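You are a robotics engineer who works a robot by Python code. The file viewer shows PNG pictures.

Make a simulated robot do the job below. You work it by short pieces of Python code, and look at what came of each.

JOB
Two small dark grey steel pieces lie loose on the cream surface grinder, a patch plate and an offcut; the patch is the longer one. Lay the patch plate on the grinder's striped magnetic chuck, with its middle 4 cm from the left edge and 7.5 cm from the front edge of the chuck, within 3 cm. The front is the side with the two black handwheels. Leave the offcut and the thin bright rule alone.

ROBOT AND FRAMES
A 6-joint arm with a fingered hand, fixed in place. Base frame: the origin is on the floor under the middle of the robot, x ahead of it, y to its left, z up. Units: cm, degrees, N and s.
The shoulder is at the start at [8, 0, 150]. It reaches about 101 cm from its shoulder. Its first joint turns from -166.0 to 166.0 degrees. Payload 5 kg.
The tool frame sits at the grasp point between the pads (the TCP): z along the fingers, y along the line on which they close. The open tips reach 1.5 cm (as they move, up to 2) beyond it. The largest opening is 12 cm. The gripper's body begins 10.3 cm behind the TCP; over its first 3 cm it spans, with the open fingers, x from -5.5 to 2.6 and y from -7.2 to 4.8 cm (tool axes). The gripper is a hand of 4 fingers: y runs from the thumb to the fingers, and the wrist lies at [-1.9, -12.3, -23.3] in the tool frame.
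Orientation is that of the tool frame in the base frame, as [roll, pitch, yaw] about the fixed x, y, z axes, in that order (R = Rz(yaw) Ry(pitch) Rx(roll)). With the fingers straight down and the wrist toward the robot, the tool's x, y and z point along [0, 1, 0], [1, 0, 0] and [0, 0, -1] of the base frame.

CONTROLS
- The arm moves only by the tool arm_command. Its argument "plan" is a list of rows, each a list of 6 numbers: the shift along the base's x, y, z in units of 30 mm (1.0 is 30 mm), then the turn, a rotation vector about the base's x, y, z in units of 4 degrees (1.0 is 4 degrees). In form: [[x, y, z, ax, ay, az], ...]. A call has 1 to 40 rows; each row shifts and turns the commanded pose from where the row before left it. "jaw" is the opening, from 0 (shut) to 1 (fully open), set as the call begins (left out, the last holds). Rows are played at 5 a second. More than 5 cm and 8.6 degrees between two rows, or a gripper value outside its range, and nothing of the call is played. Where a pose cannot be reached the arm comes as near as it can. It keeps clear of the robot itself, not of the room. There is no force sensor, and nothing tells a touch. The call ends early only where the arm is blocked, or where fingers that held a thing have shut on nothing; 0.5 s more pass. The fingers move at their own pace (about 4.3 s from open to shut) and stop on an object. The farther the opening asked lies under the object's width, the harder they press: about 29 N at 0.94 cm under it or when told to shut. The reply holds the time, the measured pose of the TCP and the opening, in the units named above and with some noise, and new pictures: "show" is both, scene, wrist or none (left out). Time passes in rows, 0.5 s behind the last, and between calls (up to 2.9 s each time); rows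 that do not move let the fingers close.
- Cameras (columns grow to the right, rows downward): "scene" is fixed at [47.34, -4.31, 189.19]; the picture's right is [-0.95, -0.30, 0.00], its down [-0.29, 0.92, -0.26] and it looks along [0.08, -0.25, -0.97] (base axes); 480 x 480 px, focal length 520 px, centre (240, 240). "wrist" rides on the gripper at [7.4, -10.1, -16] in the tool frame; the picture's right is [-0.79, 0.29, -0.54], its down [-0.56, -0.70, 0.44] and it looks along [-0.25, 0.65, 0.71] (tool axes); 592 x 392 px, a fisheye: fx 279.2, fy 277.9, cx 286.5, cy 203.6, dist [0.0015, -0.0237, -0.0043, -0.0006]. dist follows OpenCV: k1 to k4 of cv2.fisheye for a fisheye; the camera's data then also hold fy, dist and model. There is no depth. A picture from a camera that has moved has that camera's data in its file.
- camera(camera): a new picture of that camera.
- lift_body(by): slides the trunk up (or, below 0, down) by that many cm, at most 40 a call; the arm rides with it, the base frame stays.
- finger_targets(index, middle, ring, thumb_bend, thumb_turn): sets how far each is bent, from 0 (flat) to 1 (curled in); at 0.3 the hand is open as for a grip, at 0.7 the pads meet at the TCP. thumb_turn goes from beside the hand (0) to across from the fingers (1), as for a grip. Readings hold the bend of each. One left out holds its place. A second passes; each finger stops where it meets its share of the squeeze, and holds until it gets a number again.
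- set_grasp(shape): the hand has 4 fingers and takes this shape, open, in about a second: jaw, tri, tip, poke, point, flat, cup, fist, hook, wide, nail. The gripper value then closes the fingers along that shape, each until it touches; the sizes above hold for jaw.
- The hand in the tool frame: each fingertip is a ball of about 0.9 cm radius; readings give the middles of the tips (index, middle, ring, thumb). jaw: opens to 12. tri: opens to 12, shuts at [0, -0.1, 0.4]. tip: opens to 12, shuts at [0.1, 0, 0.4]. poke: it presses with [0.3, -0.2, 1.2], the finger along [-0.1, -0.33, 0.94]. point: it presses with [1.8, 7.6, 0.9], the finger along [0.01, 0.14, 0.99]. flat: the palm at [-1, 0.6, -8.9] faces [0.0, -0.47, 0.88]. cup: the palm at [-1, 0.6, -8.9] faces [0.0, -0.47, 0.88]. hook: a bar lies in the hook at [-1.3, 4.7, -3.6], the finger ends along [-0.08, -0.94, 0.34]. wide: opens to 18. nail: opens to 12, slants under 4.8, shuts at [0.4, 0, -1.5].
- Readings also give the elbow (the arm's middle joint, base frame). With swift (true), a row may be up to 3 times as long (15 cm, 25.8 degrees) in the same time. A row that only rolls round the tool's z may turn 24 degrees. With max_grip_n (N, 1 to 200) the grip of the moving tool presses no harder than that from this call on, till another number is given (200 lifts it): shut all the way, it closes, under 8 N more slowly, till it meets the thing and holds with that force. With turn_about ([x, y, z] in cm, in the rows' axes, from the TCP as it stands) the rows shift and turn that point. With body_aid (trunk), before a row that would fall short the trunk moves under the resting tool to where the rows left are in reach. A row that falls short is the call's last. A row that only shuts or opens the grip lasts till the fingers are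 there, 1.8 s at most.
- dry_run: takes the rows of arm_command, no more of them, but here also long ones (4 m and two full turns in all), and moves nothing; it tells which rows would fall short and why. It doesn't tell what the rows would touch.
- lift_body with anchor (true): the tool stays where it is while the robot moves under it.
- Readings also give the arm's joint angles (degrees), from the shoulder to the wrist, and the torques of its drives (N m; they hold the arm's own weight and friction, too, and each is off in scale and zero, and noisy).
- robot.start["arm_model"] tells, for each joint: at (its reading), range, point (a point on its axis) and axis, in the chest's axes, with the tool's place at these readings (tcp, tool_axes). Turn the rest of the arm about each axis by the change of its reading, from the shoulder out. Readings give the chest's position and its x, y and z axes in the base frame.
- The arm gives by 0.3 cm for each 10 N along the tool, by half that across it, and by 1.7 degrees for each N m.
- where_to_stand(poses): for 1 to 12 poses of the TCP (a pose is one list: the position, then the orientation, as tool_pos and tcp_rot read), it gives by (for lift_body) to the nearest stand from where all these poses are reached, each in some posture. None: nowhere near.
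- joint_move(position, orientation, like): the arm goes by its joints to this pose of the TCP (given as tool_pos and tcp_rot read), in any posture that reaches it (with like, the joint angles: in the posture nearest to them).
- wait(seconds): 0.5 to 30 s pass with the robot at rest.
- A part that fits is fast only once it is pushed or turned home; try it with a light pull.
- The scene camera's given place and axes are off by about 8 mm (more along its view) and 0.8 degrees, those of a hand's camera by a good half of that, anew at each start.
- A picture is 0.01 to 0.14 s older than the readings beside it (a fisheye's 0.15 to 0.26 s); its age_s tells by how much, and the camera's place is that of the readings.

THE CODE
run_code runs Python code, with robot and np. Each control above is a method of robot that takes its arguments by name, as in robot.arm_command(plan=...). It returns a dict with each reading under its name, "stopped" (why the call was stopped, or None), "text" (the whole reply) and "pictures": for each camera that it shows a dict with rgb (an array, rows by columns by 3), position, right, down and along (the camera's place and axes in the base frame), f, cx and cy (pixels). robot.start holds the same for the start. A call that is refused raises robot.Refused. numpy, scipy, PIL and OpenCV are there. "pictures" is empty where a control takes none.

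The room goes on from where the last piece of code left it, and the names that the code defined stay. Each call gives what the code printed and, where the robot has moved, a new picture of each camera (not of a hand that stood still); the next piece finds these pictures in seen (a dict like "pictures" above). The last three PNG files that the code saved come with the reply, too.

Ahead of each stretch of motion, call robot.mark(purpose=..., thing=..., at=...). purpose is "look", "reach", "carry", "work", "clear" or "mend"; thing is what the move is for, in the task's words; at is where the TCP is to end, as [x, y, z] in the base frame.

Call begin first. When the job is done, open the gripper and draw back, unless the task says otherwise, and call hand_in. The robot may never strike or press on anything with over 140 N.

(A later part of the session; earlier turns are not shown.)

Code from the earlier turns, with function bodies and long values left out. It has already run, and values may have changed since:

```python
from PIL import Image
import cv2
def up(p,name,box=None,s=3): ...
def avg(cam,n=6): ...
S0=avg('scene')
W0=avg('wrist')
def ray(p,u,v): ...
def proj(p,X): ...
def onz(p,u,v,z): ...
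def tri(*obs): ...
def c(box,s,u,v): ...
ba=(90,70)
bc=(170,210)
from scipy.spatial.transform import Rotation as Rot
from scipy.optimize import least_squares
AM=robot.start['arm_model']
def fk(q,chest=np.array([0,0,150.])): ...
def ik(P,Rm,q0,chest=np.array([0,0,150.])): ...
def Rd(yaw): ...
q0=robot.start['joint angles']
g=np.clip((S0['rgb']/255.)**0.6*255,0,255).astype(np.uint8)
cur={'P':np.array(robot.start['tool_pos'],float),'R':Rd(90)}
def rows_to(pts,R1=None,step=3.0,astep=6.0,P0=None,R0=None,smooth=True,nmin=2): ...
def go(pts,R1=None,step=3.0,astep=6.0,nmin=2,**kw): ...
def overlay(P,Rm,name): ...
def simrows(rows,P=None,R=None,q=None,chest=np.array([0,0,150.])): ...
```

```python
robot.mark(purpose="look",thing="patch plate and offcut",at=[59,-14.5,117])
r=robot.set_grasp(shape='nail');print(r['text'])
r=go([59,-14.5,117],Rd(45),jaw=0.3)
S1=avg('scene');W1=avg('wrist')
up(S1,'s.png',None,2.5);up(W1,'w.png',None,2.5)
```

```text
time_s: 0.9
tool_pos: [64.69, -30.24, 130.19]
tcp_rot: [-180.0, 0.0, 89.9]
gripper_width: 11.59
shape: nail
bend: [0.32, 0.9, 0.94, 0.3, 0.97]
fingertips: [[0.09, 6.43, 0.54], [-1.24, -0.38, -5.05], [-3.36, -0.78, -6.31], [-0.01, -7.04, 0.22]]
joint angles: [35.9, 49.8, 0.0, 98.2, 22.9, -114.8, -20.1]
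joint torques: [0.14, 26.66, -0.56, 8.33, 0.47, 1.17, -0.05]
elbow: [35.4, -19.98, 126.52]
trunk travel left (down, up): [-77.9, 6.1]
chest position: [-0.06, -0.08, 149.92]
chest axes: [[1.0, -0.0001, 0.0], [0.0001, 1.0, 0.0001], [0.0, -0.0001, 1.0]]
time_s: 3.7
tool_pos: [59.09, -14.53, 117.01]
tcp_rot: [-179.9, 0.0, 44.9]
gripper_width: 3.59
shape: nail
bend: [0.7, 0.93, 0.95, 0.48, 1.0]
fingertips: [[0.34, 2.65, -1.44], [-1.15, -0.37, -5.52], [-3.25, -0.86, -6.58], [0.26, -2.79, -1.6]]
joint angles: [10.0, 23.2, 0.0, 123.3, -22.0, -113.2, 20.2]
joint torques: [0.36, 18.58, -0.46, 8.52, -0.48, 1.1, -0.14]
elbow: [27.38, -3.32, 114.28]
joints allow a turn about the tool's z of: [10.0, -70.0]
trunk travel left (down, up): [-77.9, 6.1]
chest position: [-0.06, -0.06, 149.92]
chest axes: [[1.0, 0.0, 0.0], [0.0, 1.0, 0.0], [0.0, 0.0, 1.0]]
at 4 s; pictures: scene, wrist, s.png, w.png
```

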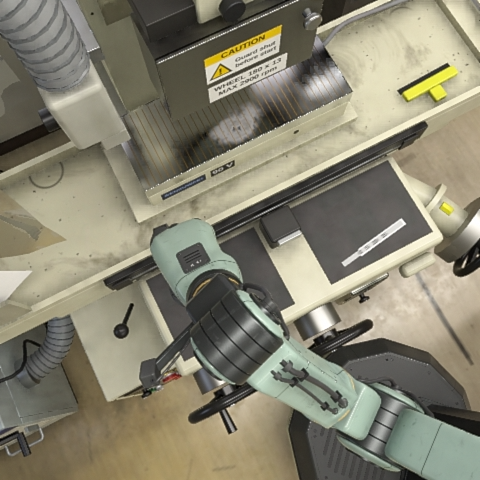

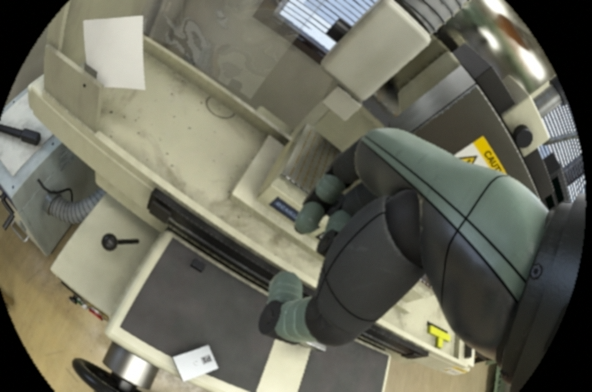

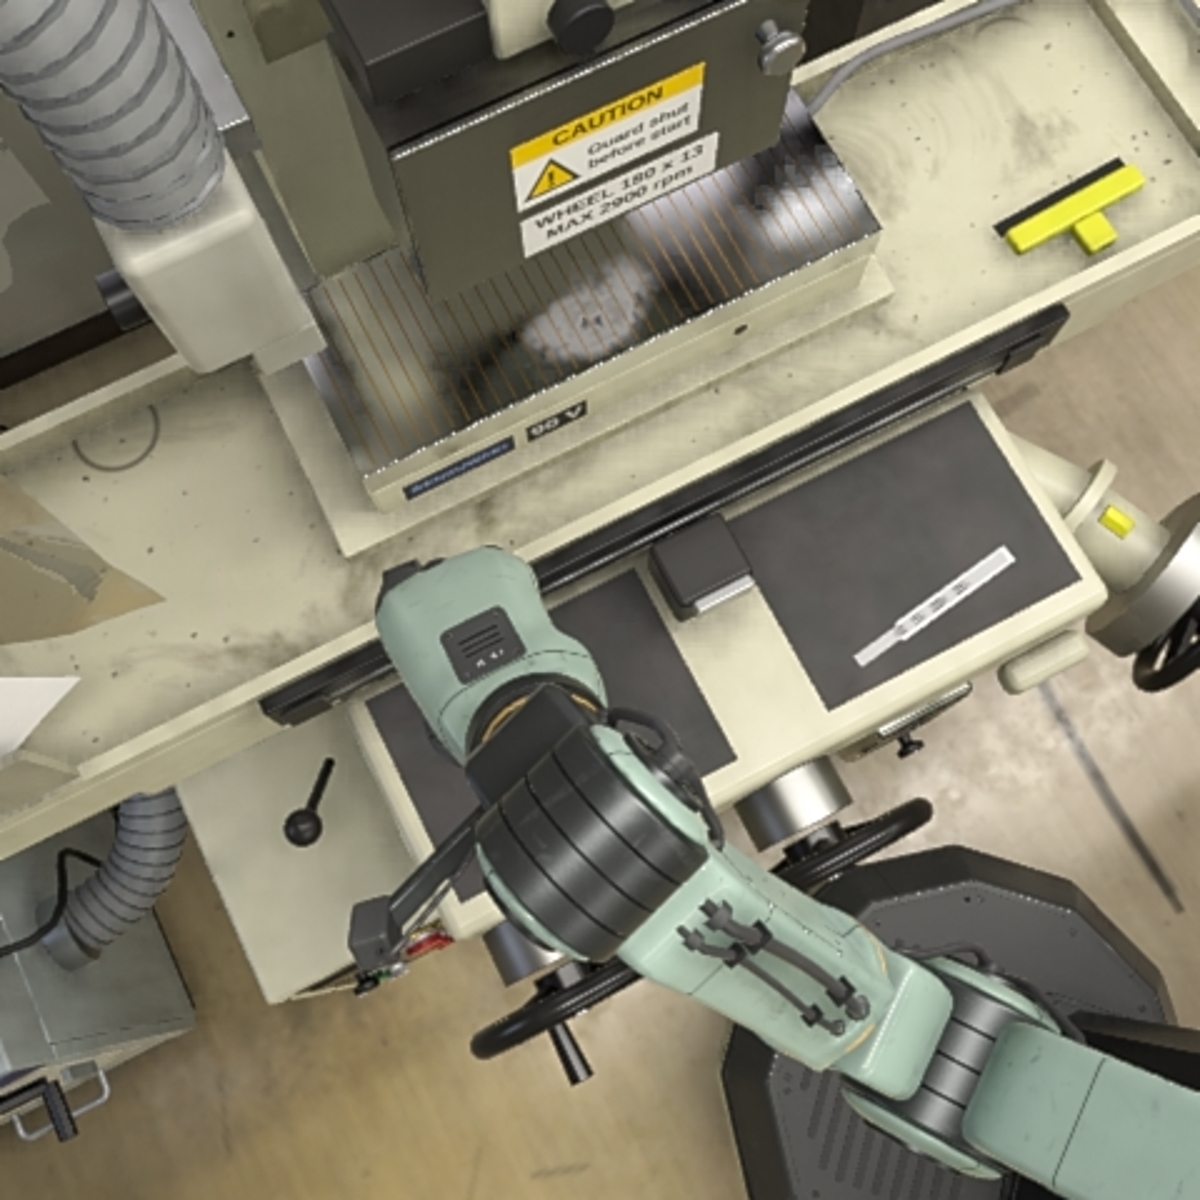

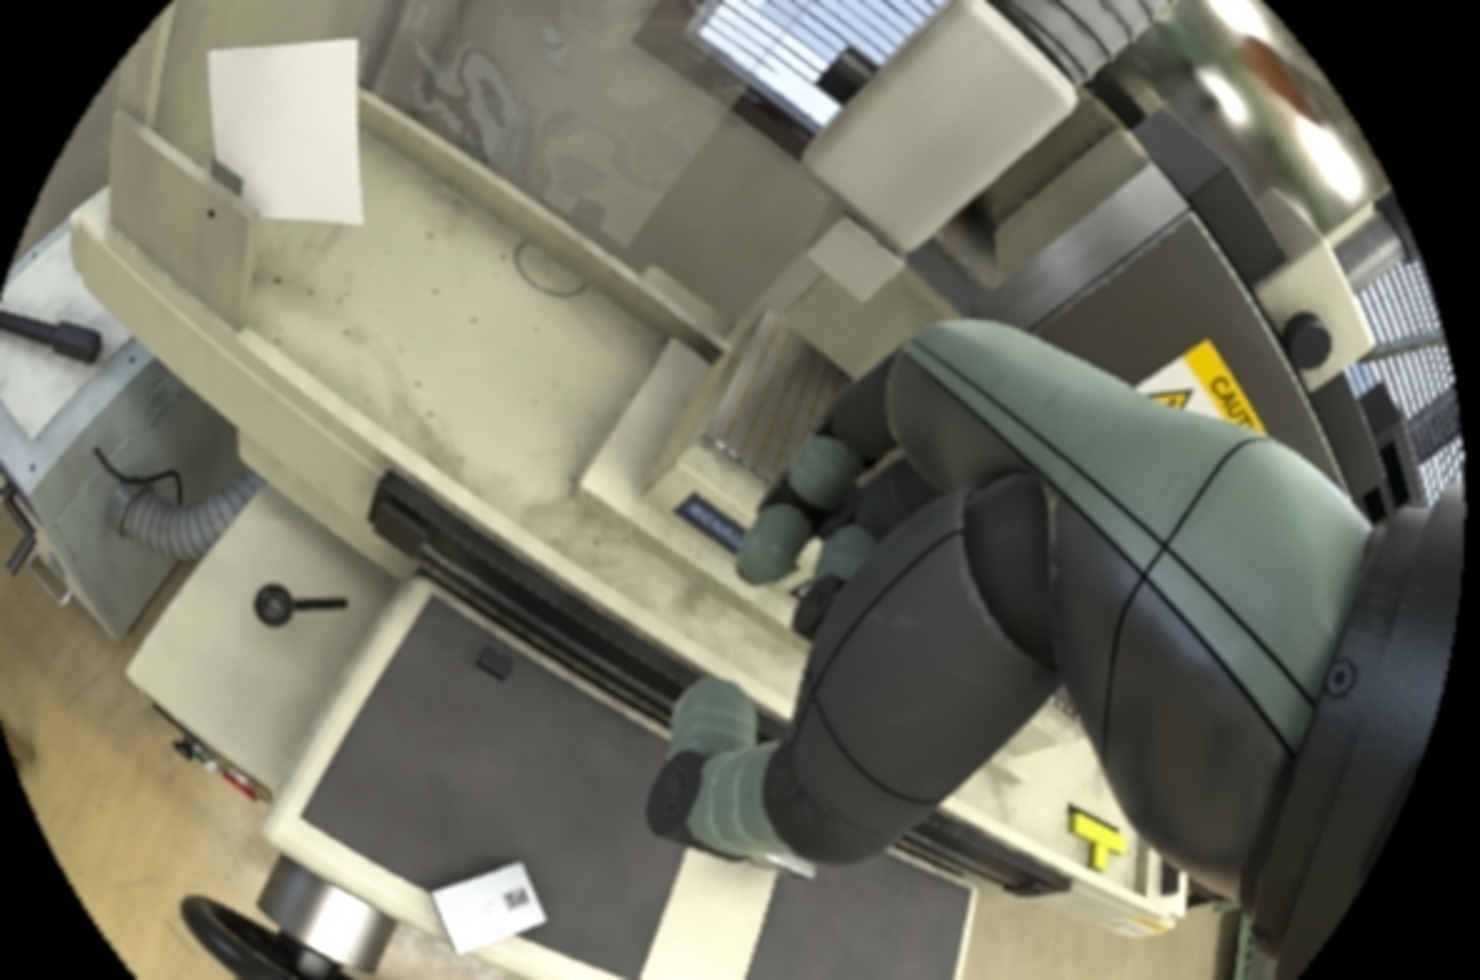

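```python
S1=avg('scene',12);W1=avg('wrist',12)
def enh(p,lo=40,hi=130): return np.clip((p['rgb'].astype(float)-lo)/(hi-lo)*255,0,255).astype(np.uint8)
up(enh(S1),'a.png',(250,130,450,310),6);up(S1,'b.png',(100,0,370,220),5);up(W1,'c.png',(100,200,400,392),5)
```

```text
at 4 s; pictures: a.png, b.png, c.png
```

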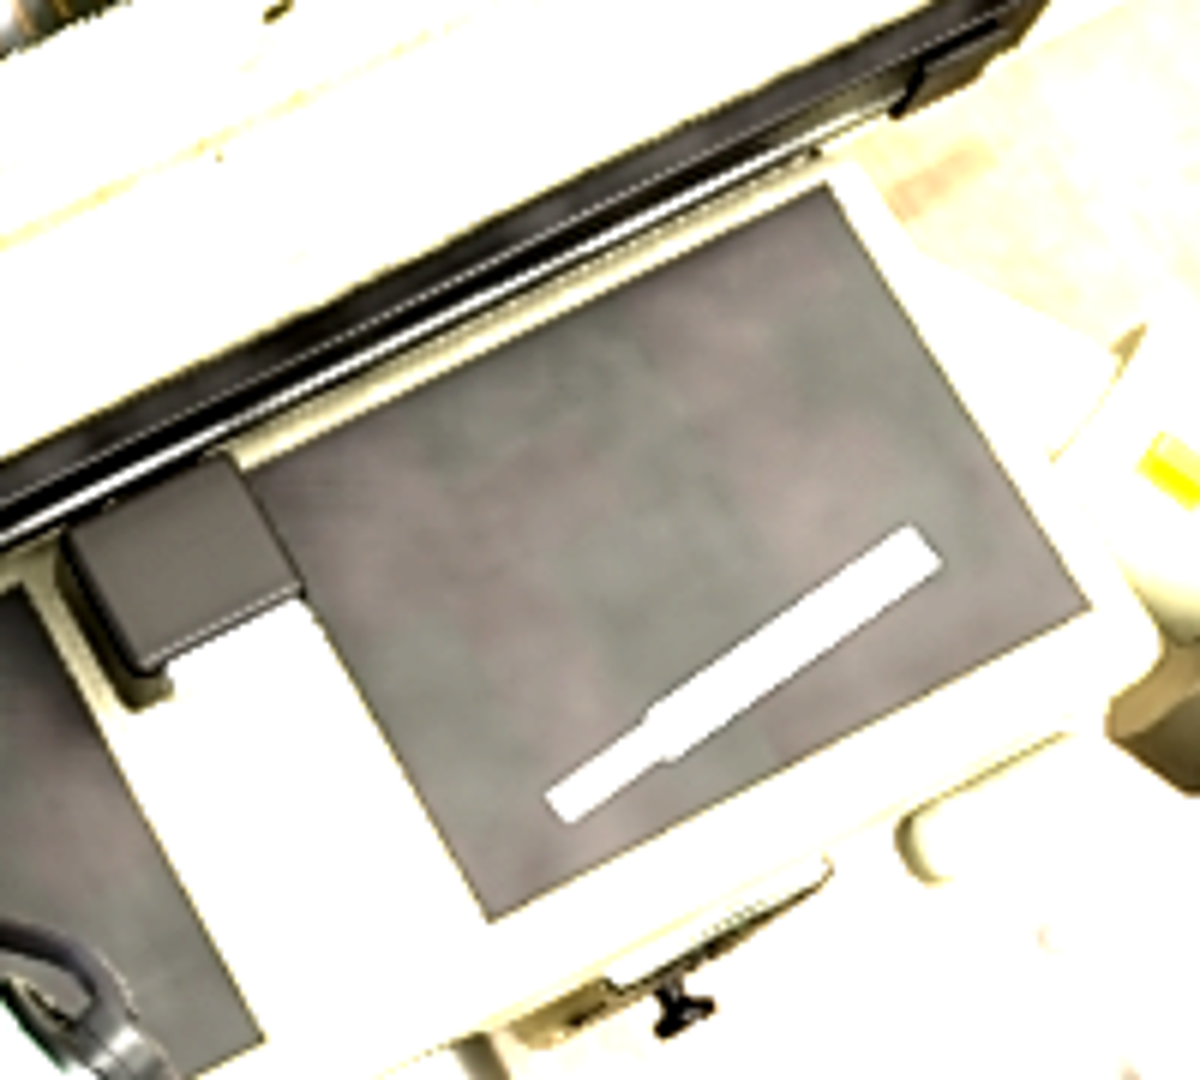

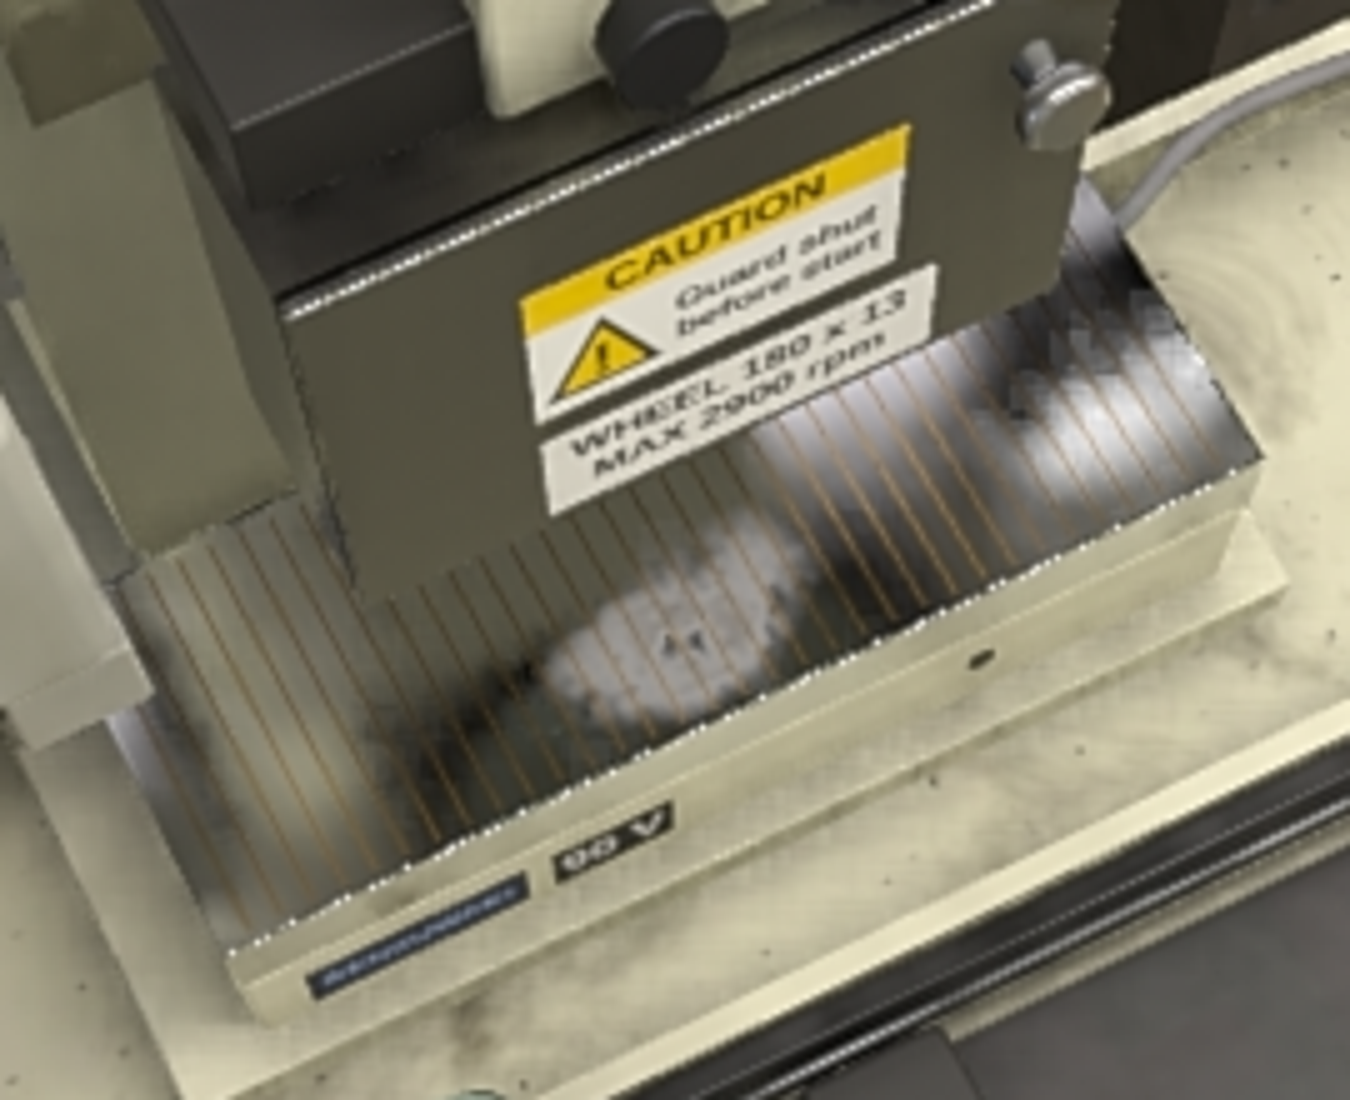

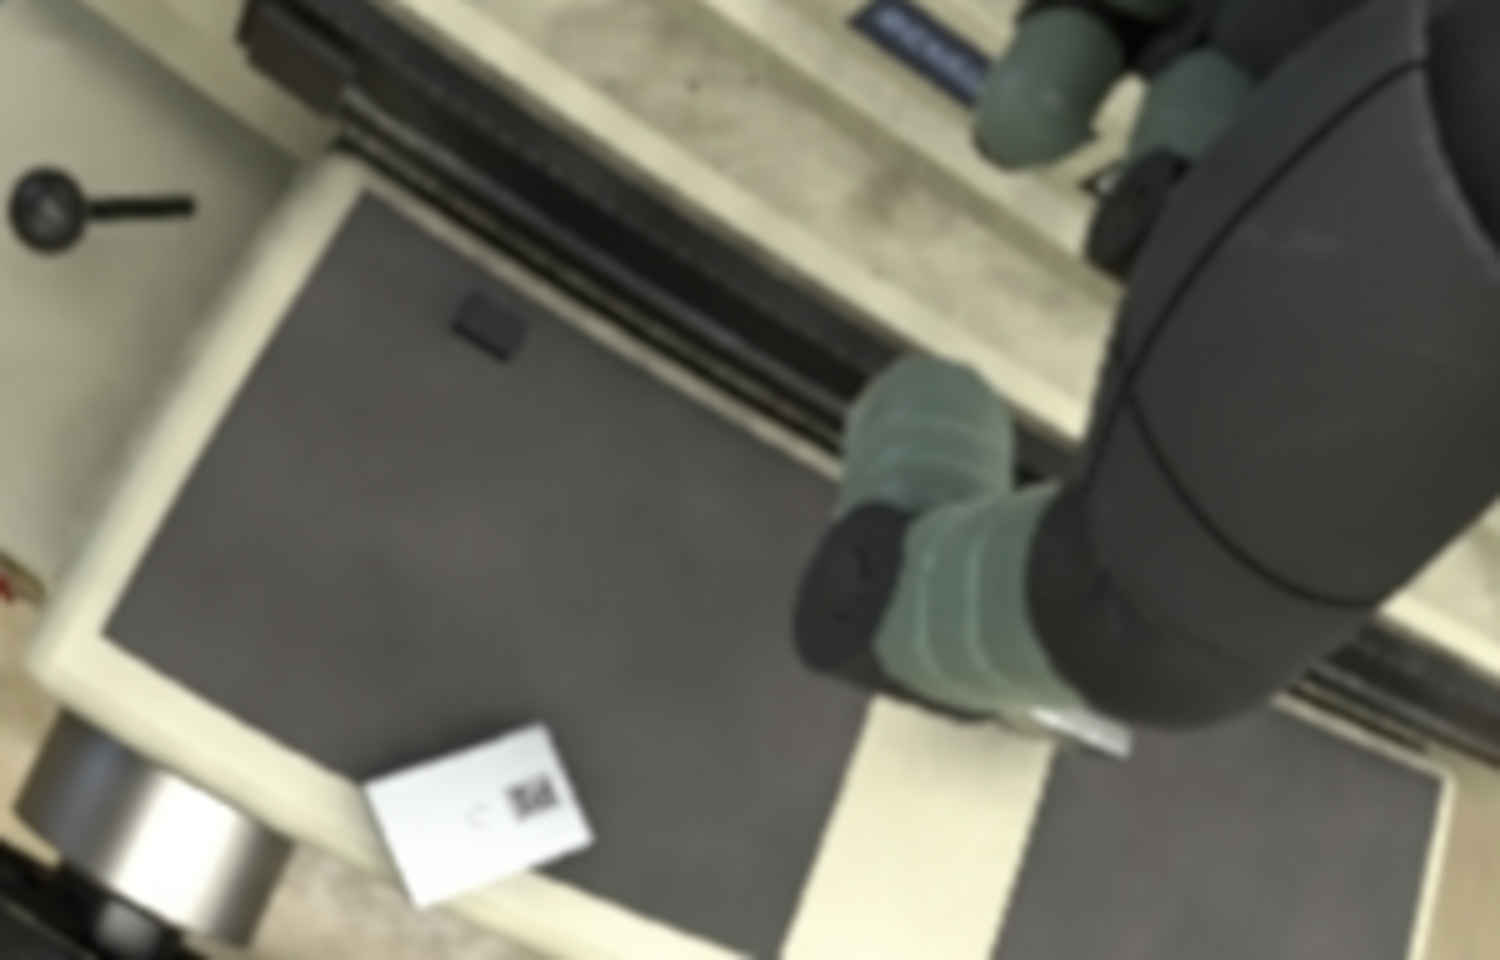

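```python
up(enh(S0,50,110),'a.png',(130,200,320,380),6);up(enh(W1,30,110),'b.png',(100,200,400,392),5)
ims=[Image.fromarray(S0['rgb']).crop((215,300,265,350)).resize((600,600),Image.LANCZOS),Image.fromarray(W1['rgb']).crop((165,332,225,392)).resize((600,600),Image.LANCZOS),Image.fromarray(W0['rgb']).crop((40,297,90,347)).resize((600,600),Image.LANCZOS),Image.fromarray(S1['rgb']).crop((335,205,410,280)).resize((600,600),Image.LANCZOS)]
M=Image.new('RGB',(1200,1200))
for i,m in enumerate(ims):M.paste(m,(600*(i%2),600*(i//2)))
M.save('c.png')
```

```text
at 4 s; pictures: a.png, b.png, c.png
```

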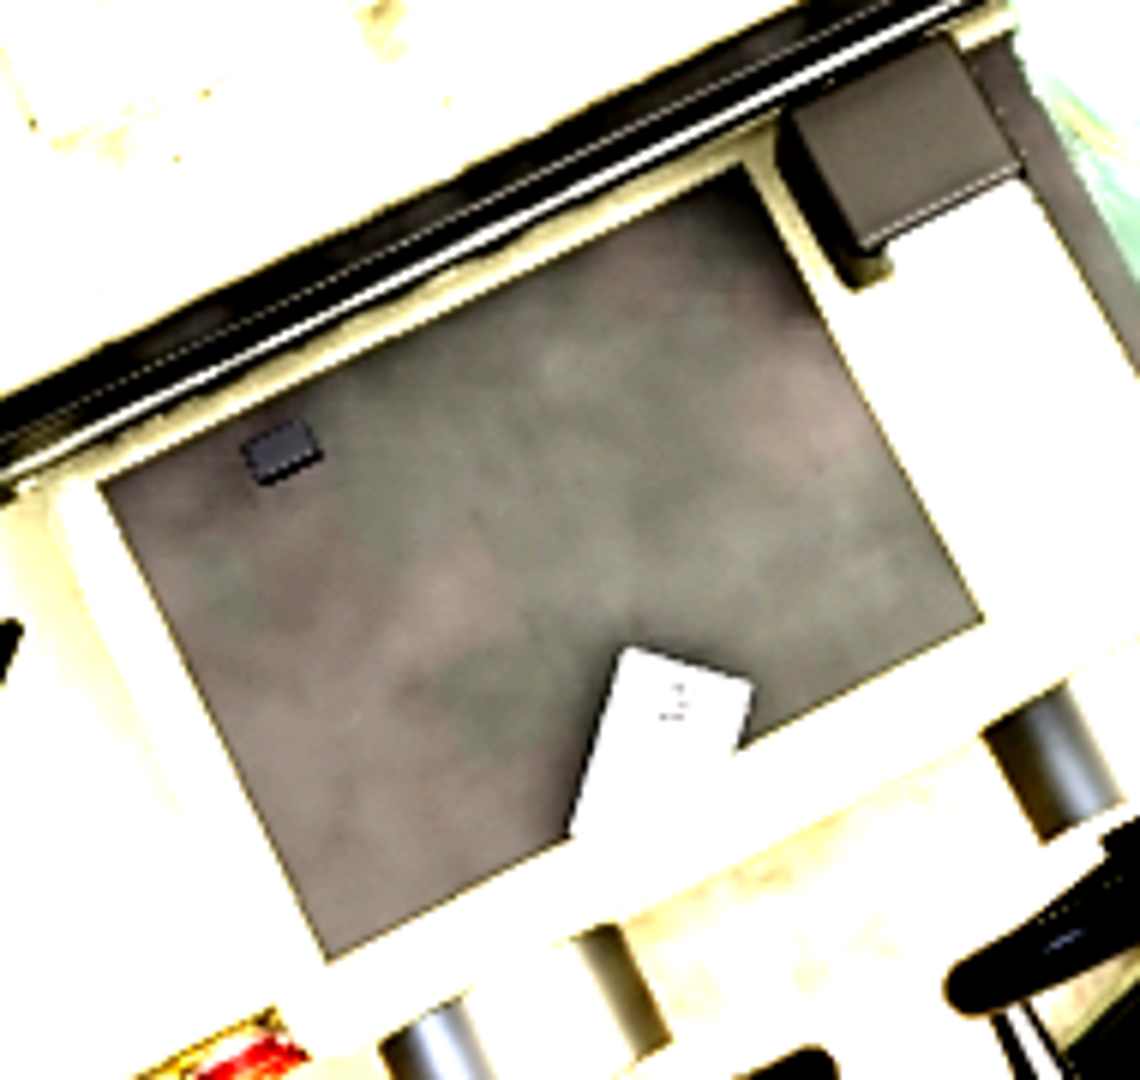

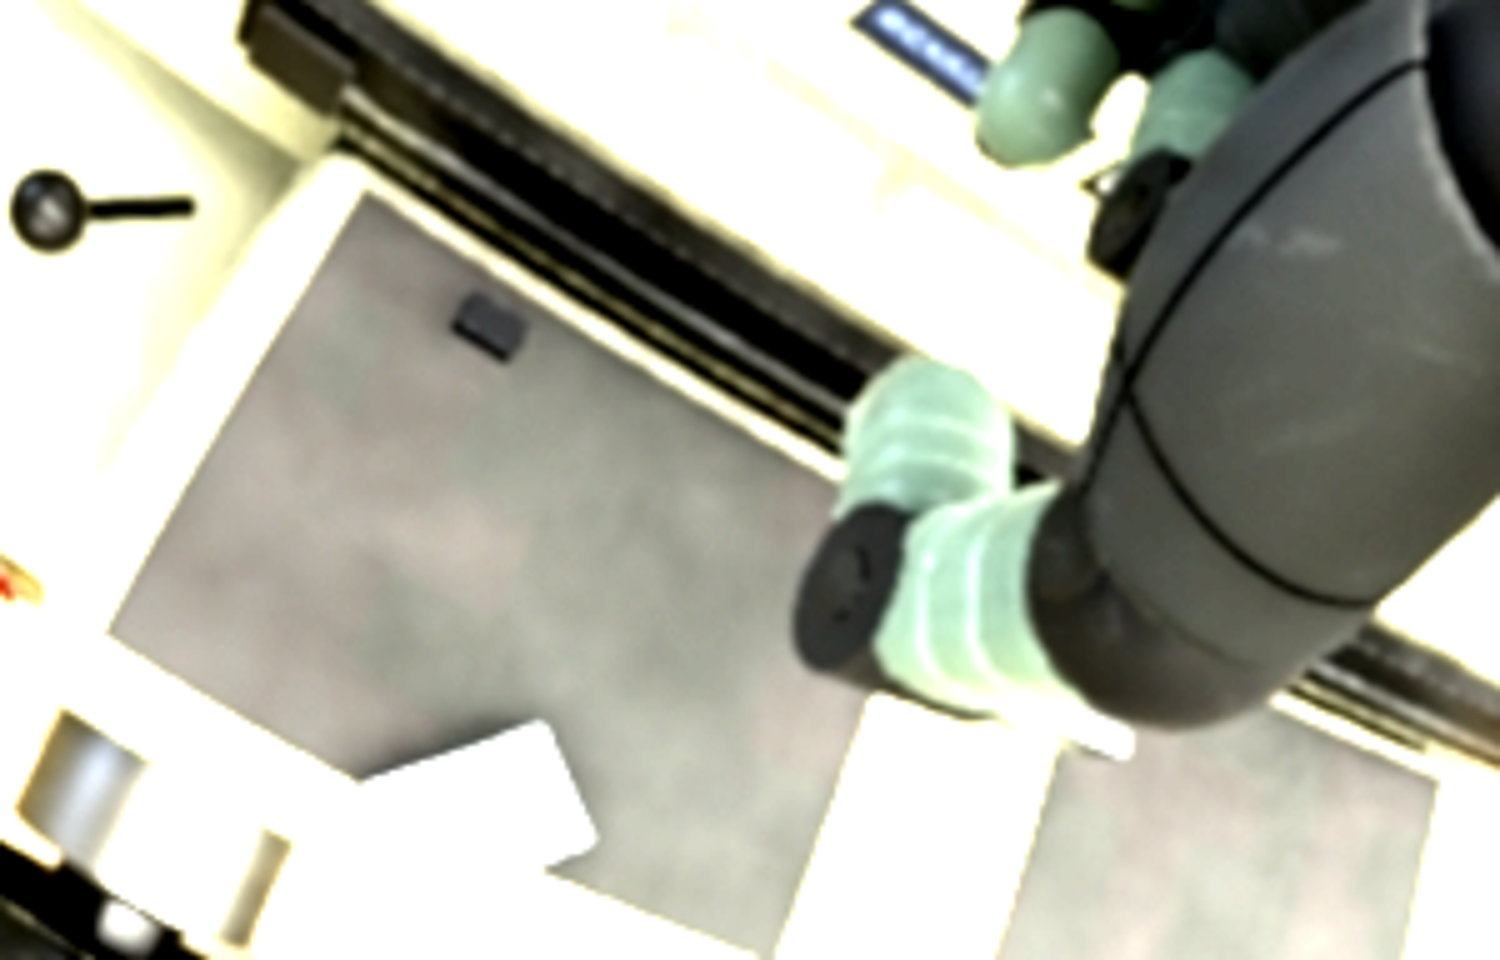

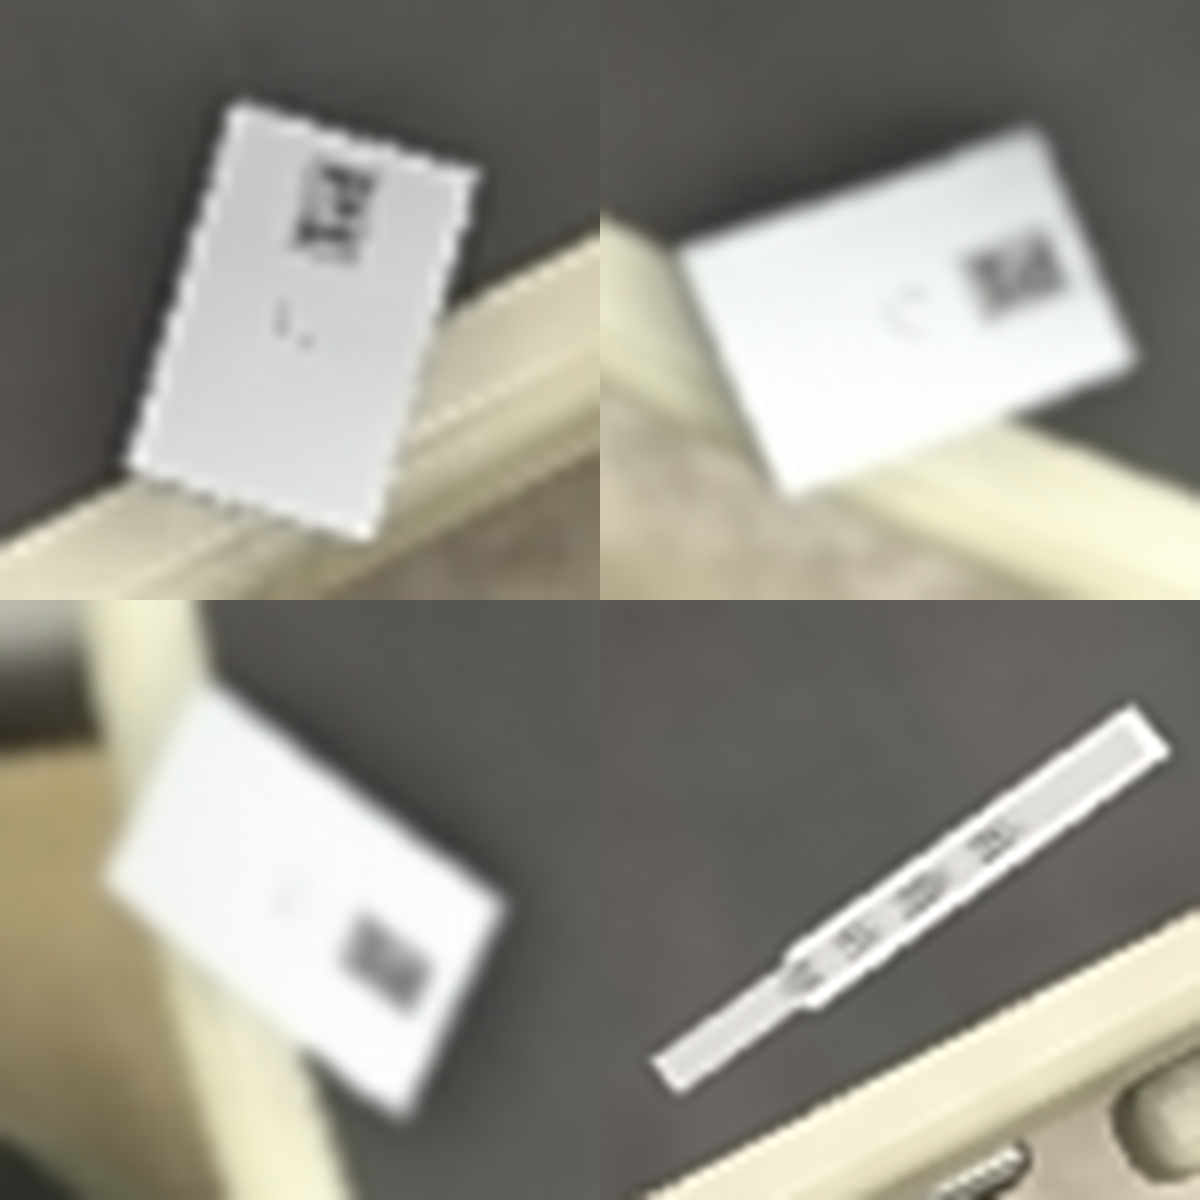

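```python
from scipy.ndimage import map_coordinates
def edgepts(p,a,b,w=3,n=20,t0=0.12,t1=0.88,sign=0):
    g=p['rgb'].astype(float).mean(2);a=np.array(a,float);b=np.array(b,float)
    _,da=ray(p,*a);_,db=ray(p,*b);out=[]
    for t in np.linspace(t0,t1,n):
        m=proj(p,p['position']+da*(1-t)+db*t);m2=proj(p,p['position']+da*(1-t-.01)+db*(t+.01))
        d=(m2-m)/np.linalg.norm(m2-m);nn=np.array([-d[1],d[0]])
        s=np.linspace(-w,w,int(20*w)+1);P=m+s[:,None]*nn
        v=map_coordinates(g,[P[:,1],P[:,0]],order=3,mode='nearest');gr=np.gradient(v)
        gr=np.abs(gr) if sign==0 else gr*sign
        k=gr.argmax();ww=np.clip(gr-0.5*gr[k],0,None)*(np.abs(s-s[k])<1.5)
        out.append(m+nn*(ww*s).sum()/ww.sum())
    return np.array(out)
def refine(p,C,w=2.5,rng=None):
    N=[]
    for i in range(len(C)):
        r_=rng[i] if rng else (0.12,0.88)
        E=edgepts(p,C[i],C[(i+1)%len(C)],w,t0=r_[0],t1=r_[1]);D=np.array([ray(p,*e)[1] for e in E])
        keep=np.ones(len(D),bool)
        for _ in range(4):
            n=np.linalg.svd(D[keep])[2][-1];e=np.abs(D@n);keep=e<max(np.percentile(e,70),0.2/p['f'])
        N.append(n)
    out=[]
    for i in range(len(C)):
        d=np.cross(N[i-1],N[i]);d*=np.sign(d@p['along']);out.append(proj(p,p['position']+d))
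    return np.array(out)
ba=(130,210);bc=(30,220);bw=(100,200)
cardS0=refine(S0,[c(ba,6,*x) for x in [(628,590),(750,625),(695,809),(573,774)]])
cardW0=refine(W0,[c(bc,6,*x) for x in [(314,614),(263,722),(112,600),(164,503)]])
cardW1=refine(W1,[c(bw,5,*x) for x in [(542,722),(596,840),(417,909),(362,785)]])
print(cardS0,cardW0,cardW1)
OB={}
for i in range(4): OB['card%d'%i]={'S':cardS0[i],'W0':cardW0[i],'W1':cardW1[i]}
OB['mBL']={'S':c(ba,6,97,424),'W0':c(bc,6,584,176),'W1':c(bw,5,367,187)}
OB['mFL']={'S':c(ba,6,329,909),'W0':c(bc,6,121,239),'W1':c(bw,5,101,634)}
OB['mFR']={'S':c(ba,6,991,558),'W0':c(bc,6,309,967)}
OB['mBR']={'S':c(ba,6,742,101),'W0':c(bc,6,787,864)}
OB['m2BR']={'S':c((250,130),6,827,181),'W1':c(bw,5,1444,778)}
OB['off']={'S':c(ba,6,281,390),'W0':c(bc,6,567,345),'W1':c(bw,5,491,324)}
OB['base']={'S':c(ba,6,50,78),'W0':c(bc,6,893,180),'W1':c((0,0),2.5,581,485)}
OB['chFL']={'S':c((90,70),6,333,725),'W0':c((170,210),6,222,262),'W1':c((0,0),2.5,703,434)}
OB['chBL']={'W0':c((170,210),6,662,166),'W1':c((0,0),2.5,771,309)}
OB['lab1']={'S':c((90,70),6,427,755),'W0':c((170,210),6,186,385),'W1':c((0,0),2.5,695,494)}
OB['lab2']={'S':c((90,70),6,440,782),'W0':c((170,210),6,158,402),'W1':c(bw,5,848,21)}
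OB['hood']={'S':c((90,70),6,243,411),'W0':c((170,210),6,655,97),'W1':c((0,0),2.5,864,302)}
OB['hood2']={'S':c((90,70),6,104,481),'W0':c((170,210),6,580,158),'W1':c((0,0),2.5,808,255)}
OB['knob']={'S':c((0,0),2.5,302,827),'W0':c((0,0),2.5,237,548),'W1':c(bw,5,49,210)}
OB['caut']={'S':c((100,0),5,519,299),'W0':c((0,0),2.5,947,798),'W1':c((0,0),2.5,1207,339)}
OB['guardTL']={'S':c((100,0),5,280,318),'W1':c((0,0),2.5,1190,208)}
VW={'S':S0,'W0':W0,'W1':W1}
for k,o in OB.items(): print(k,tri(*[(VW[v],*u) for v,u in o.items()]))
```

```text
[[233.93 307.84]
 [254.43 314.  ]
 [245.52 344.8 ]
 [224.95 338.51]] [[ 81.59 321.74]
 [ 73.21 339.53]
 [ 47.78 320.02]
 [ 56.53 302.76]] [[208.12 344.17]
 [218.27 367.86]
 [182.99 381.36]
 [172.35 356.37]]
card0 (array([ 52.75, -15.58,  90.06]), [np.float64(1.25), np.float64(0.59), np.float64(0.7)])
card1 (array([ 48.61, -15.67,  89.95]), [np.float64(1.2), np.float64(0.57), np.float64(0.67)])
card2 (array([48.56, -9.55, 90.85]), [np.float64(1.26), np.float64(0.42), np.float64(0.87)])
card3 (array([52.64, -9.51, 90.9 ]), [np.float64(1.28), np.float64(0.43), np.float64(0.88)])
mBL (array([ 70.8 , -15.61,  89.98]), [np.float64(1.27), np.float64(0.45), np.float64(0.86)])
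mFL (array([58.6 , -3.52, 91.35]), [np.float64(1.19), np.float64(0.21), np.float64(1.04)])
mFR (array([ 42.39, -20.25,  93.55]), [np.float64(0.64), np.float64(0.64)])
mBR (array([ 53.82, -31.06,  97.05]), [np.float64(0.65), np.float64(0.65)])
m2BR (array([ 30.61, -56.93,  86.63]), [np.float64(0.38), np.float64(0.38)])
off (array([ 65.48, -18.38,  90.06]), [np.float64(1.31), np.float64(0.6), np.float64(0.74)])
base (array([ 74.32, -24.7 ,  96.95]), [np.float64(1.1), np.float64(0.58), np.float64(0.55)])
chFL (array([ 72.94, -28.66, 105.23]), [np.float64(1.1), np.float64(0.67), np.float64(0.47)])
chBL (array([ 83.16, -38.33, 106.3 ]), [np.float64(0.15), np.float64(0.15)])
lab1 (array([ 71.08, -30.  , 100.85]), [np.float64(0.96), np.float64(0.63), np.float64(0.36)])
lab2 (array([ 71.07, -29.91,  98.4 ]), [np.float64(1.08), np.float64(0.68), np.float64(0.43)])
hood (array([ 75.12, -33.13, 116.98]), [np.float64(1.17), np.float64(1.62), np.float64(0.78)])
hood2 (array([ 77.71, -32.08, 114.65]), [np.float64(0.72), np.float64(1.74), np.float64(1.54)])
knob (array([72.32, -5.25, 88.28]), [np.float64(1.17), np.float64(0.16), np.float64(1.11)])
caut (array([ 64.26, -41.2 , 130.  ]), [np.float64(0.4), np.float64(0.38), np.float64(0.04)])
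guardTL (array([ 68.78, -36.94, 133.5 ]), [np.float64(0.39), np.float64(0.39)])
at 4 s; pictures: none, as the robot has not moved
```

```python
def corr(p,x):
    A=np.stack([p['right'],p['down'],p['along']],1);U,_,Vt=np.linalg.svd(A);A=U@Vt
    B=A@Rot.from_rotvec(x[3:6],degrees=True).as_matrix()
    q=dict(p);q['position']=p['position']+A@x[:3];q['right'],q['down'],q['along']=B.T;return q
def BA(OB,VW,flat,known=[],verbose=True):
    names=list(OB);X0=np.array([tri(*[(VW[v],*u) for v,u in OB[k].items()])[0] for k in names])
    wn=[v for v in VW if v!='S']
    def cams(x):
        C={'S':corr(VW['S'],x[:6])}
        for i,v in enumerate(wn): C[v]=corr(VW[v],x[6:12]+x[12+6*i:18+6*i])
        return C
    n0=12+6*len(wn)
    def f(x):
        C=cams(x);X=x[n0:].reshape(-1,3);r=[]
        for k,Xi in zip(names,X):
            for v,u in OB[k].items(): r+=list((proj(C[v],Xi)-u)/0.4)
        for v,Xi,u,s in known: r+=list((proj(C[v],Xi)-u)/s)
        for grp in flat:
            z=np.array([X[names.index(k),2] for k in grp]);r+=list((z-z.mean())/0.05)
        r+=list(x[:6]/[.6,.6,1,.6,.6,.6])+list(x[6:12]/[.35,.35,.5,.35,.35,.35])+list(x[12:n0]/np.tile([.04]*3+[.06]*3,len(wn)))
        return np.array(r)
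    s=least_squares(f,np.r_[np.zeros(n0),X0.ravel()],loss='soft_l1',f_scale=2)
    C=cams(s.x);X=s.x[n0:].reshape(-1,3);sd=np.sqrt(np.diag(np.linalg.inv(s.jac.T@s.jac)))[n0:].reshape(-1,3)
    if verbose:
        print(s.x[:12],s.cost)
        for k,Xi,e in zip(names,X,sd): print(k,Xi,e,np.array([np.linalg.norm(proj(C[v],Xi)-u) for v,u in OB[k].items()]))
    return C,dict(zip(names,X)),s.x
OB['hood']={'S':c((90,70),6,243,411),'W1':c((0,0),2.5,864,302)}
OB['hood2']={'S':c((90,70),6,104,481),'W1':c((0,0),2.5,808,255)}
OB['hood']['W0']=c((170,210),6,580,158)
flat=[['mBL','mFL','mFR','mBR','m2BR'],['chFL','chBL']]
C,X,xx=BA(OB,VW,flat)
```

```text
[-0.36  0.09 -1.75 -0.78 -0.3  -0.12 -0.25 -0.09  0.17 -0.16  0.01 -0.29] 24.7814132370842
card0 [ 52.82 -14.98  89.36] [0.27 0.2  0.61] [0.09 0.25 0.13]
card1 [ 48.63 -15.08  89.34] [0.3  0.22 0.6 ] [0.25 0.21 0.16]
card2 [48.49 -8.88 89.44] [0.3  0.22 0.61] [0.25 0.17 0.15]
card3 [52.68 -8.83 89.35] [0.27 0.21 0.63] [0.08 0.06 0.03]
mBL [ 71.36 -15.05  88.36] [0.17 0.15 0.62] [0.05 0.41 0.35]
mFL [58.91 -2.49 88.35] [0.23 0.21 0.62] [0.3  0.21 0.4 ]
mFR [ 41.74 -19.67  88.36] [0.36 0.26 0.62] [0.14 0.15]
mBR [ 54.22 -32.15  88.35] [0.29 0.26 0.62] [0.21 0.22]
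m2BR [ 31.43 -54.7   88.35] [0.5  0.5  0.62] [0.07 0.14]
off [ 65.76 -17.81  89.16] [0.19 0.17 0.64] [0.24 0.14 0.15]
base [ 74.65 -24.14  96.42] [0.17 0.17 0.57] [0.42 0.2  0.19]
chFL [ 73.11 -27.98 105.23] [0.19 0.17 0.53] [0.68 0.58 1.07]
chBL [ 83.75 -38.65 105.3 ] [0.25 0.24 0.53] [0.79 1.37]
lab1 [ 71.27 -29.35 100.75] [0.19 0.19 0.54] [0.39 0.31 0.2 ]
lab2 [ 71.26 -29.25  98.28] [0.19 0.19 0.56] [0.14 0.   0.13]
hood [ 74.97 -32.42 116.17] [0.19 0.18 0.47] [0.27 0.22 0.23]
hood2 [ 77.68 -29.42 116.27] [0.18 0.18 0.47] [0.06 0.06]
knob [73.51 -4.23 84.57] [0.2  0.17 0.77] [0.48 0.57 0.07]
caut [ 64.58 -40.74 129.81] [0.25 0.23 0.44] [0.48 0.15 0.25]
guardTL [ 69.28 -36.32 133.28] [0.23 0.22 0.44] [0.48 0.43]
at 4 s; pictures: none, as the robot has not moved
```

```python
Uv=X['mBR']-X['mBL']+X['mFR']-X['mFL'];Uv[2]=0;Uv/=np.linalg.norm(Uv);Vv=np.cross([0,0,1],Uv);print(Uv,Vv)
O=X['chFL'].copy();MB=np.stack([Uv,Vv,[0,0,1]],1)
def m(P): return (np.asarray(P)-O)@MB
def b(M): return np.asarray(M)@MB.T+O
for k in X: print(k,m(X[k]))
def onv(p,u,v,vv,ax=1):
    o,d=ray(p,u,v);o=m(o);d=d@MB;return o+d*(vv-o[ax])/d[ax]
cs=lambda u,v:c((100,0),5,u,v)
print('guard BL',onv(C['S'],*cs(362,605),3.1),'BR',onv(C['S'],*cs(1058,285),3.1))
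print('chuck FR',onv(C['S'],*cs(1264,459),0,2))
up(W1,'a.png',(270,0,520,200),5);up(S1,'b.png',(20,40,200,220),6);up(W0,'c.png',(230,90,400,260),6)
```

```text
[-0.71 -0.71  0.  ] [ 0.71 -0.71  0.  ]
card0 [  5.17 -23.53 -15.87]
card1 [  8.2  -26.43 -15.89]
card2 [  3.92 -30.91 -15.79]
card3 [  0.92 -27.99 -15.88]
mBL [ -7.91 -10.38 -16.88]
mFL [ -7.97 -28.07 -16.88]
mFR [ 16.32 -28.05 -16.88]
mBR [ 16.31 -10.4  -16.88]
m2BR [ 48.37 -10.55 -16.88]
off [ -1.99 -12.39 -16.08]
base [-3.8  -1.63 -8.81]
chFL [0. 0. 0.]
chBL [ 0.01 15.07  0.07]
lab1 [ 2.27 -0.33 -4.48]
lab2 [ 2.2  -0.41 -6.95]
hood [ 1.82  4.46 10.94]
hood2 [-2.22  4.25 11.04]
knob [-17.08 -16.52 -20.66]
caut [15.05  3.   24.58]
guardTL [ 8.6   3.19 28.05]
guard BL [ 8.68  3.1  12.85] BR [33.26  3.1  12.53]
chuck FR [41.93 -0.14  0.  ]
at 4 s; pictures: a.png, b.png, c.png
```

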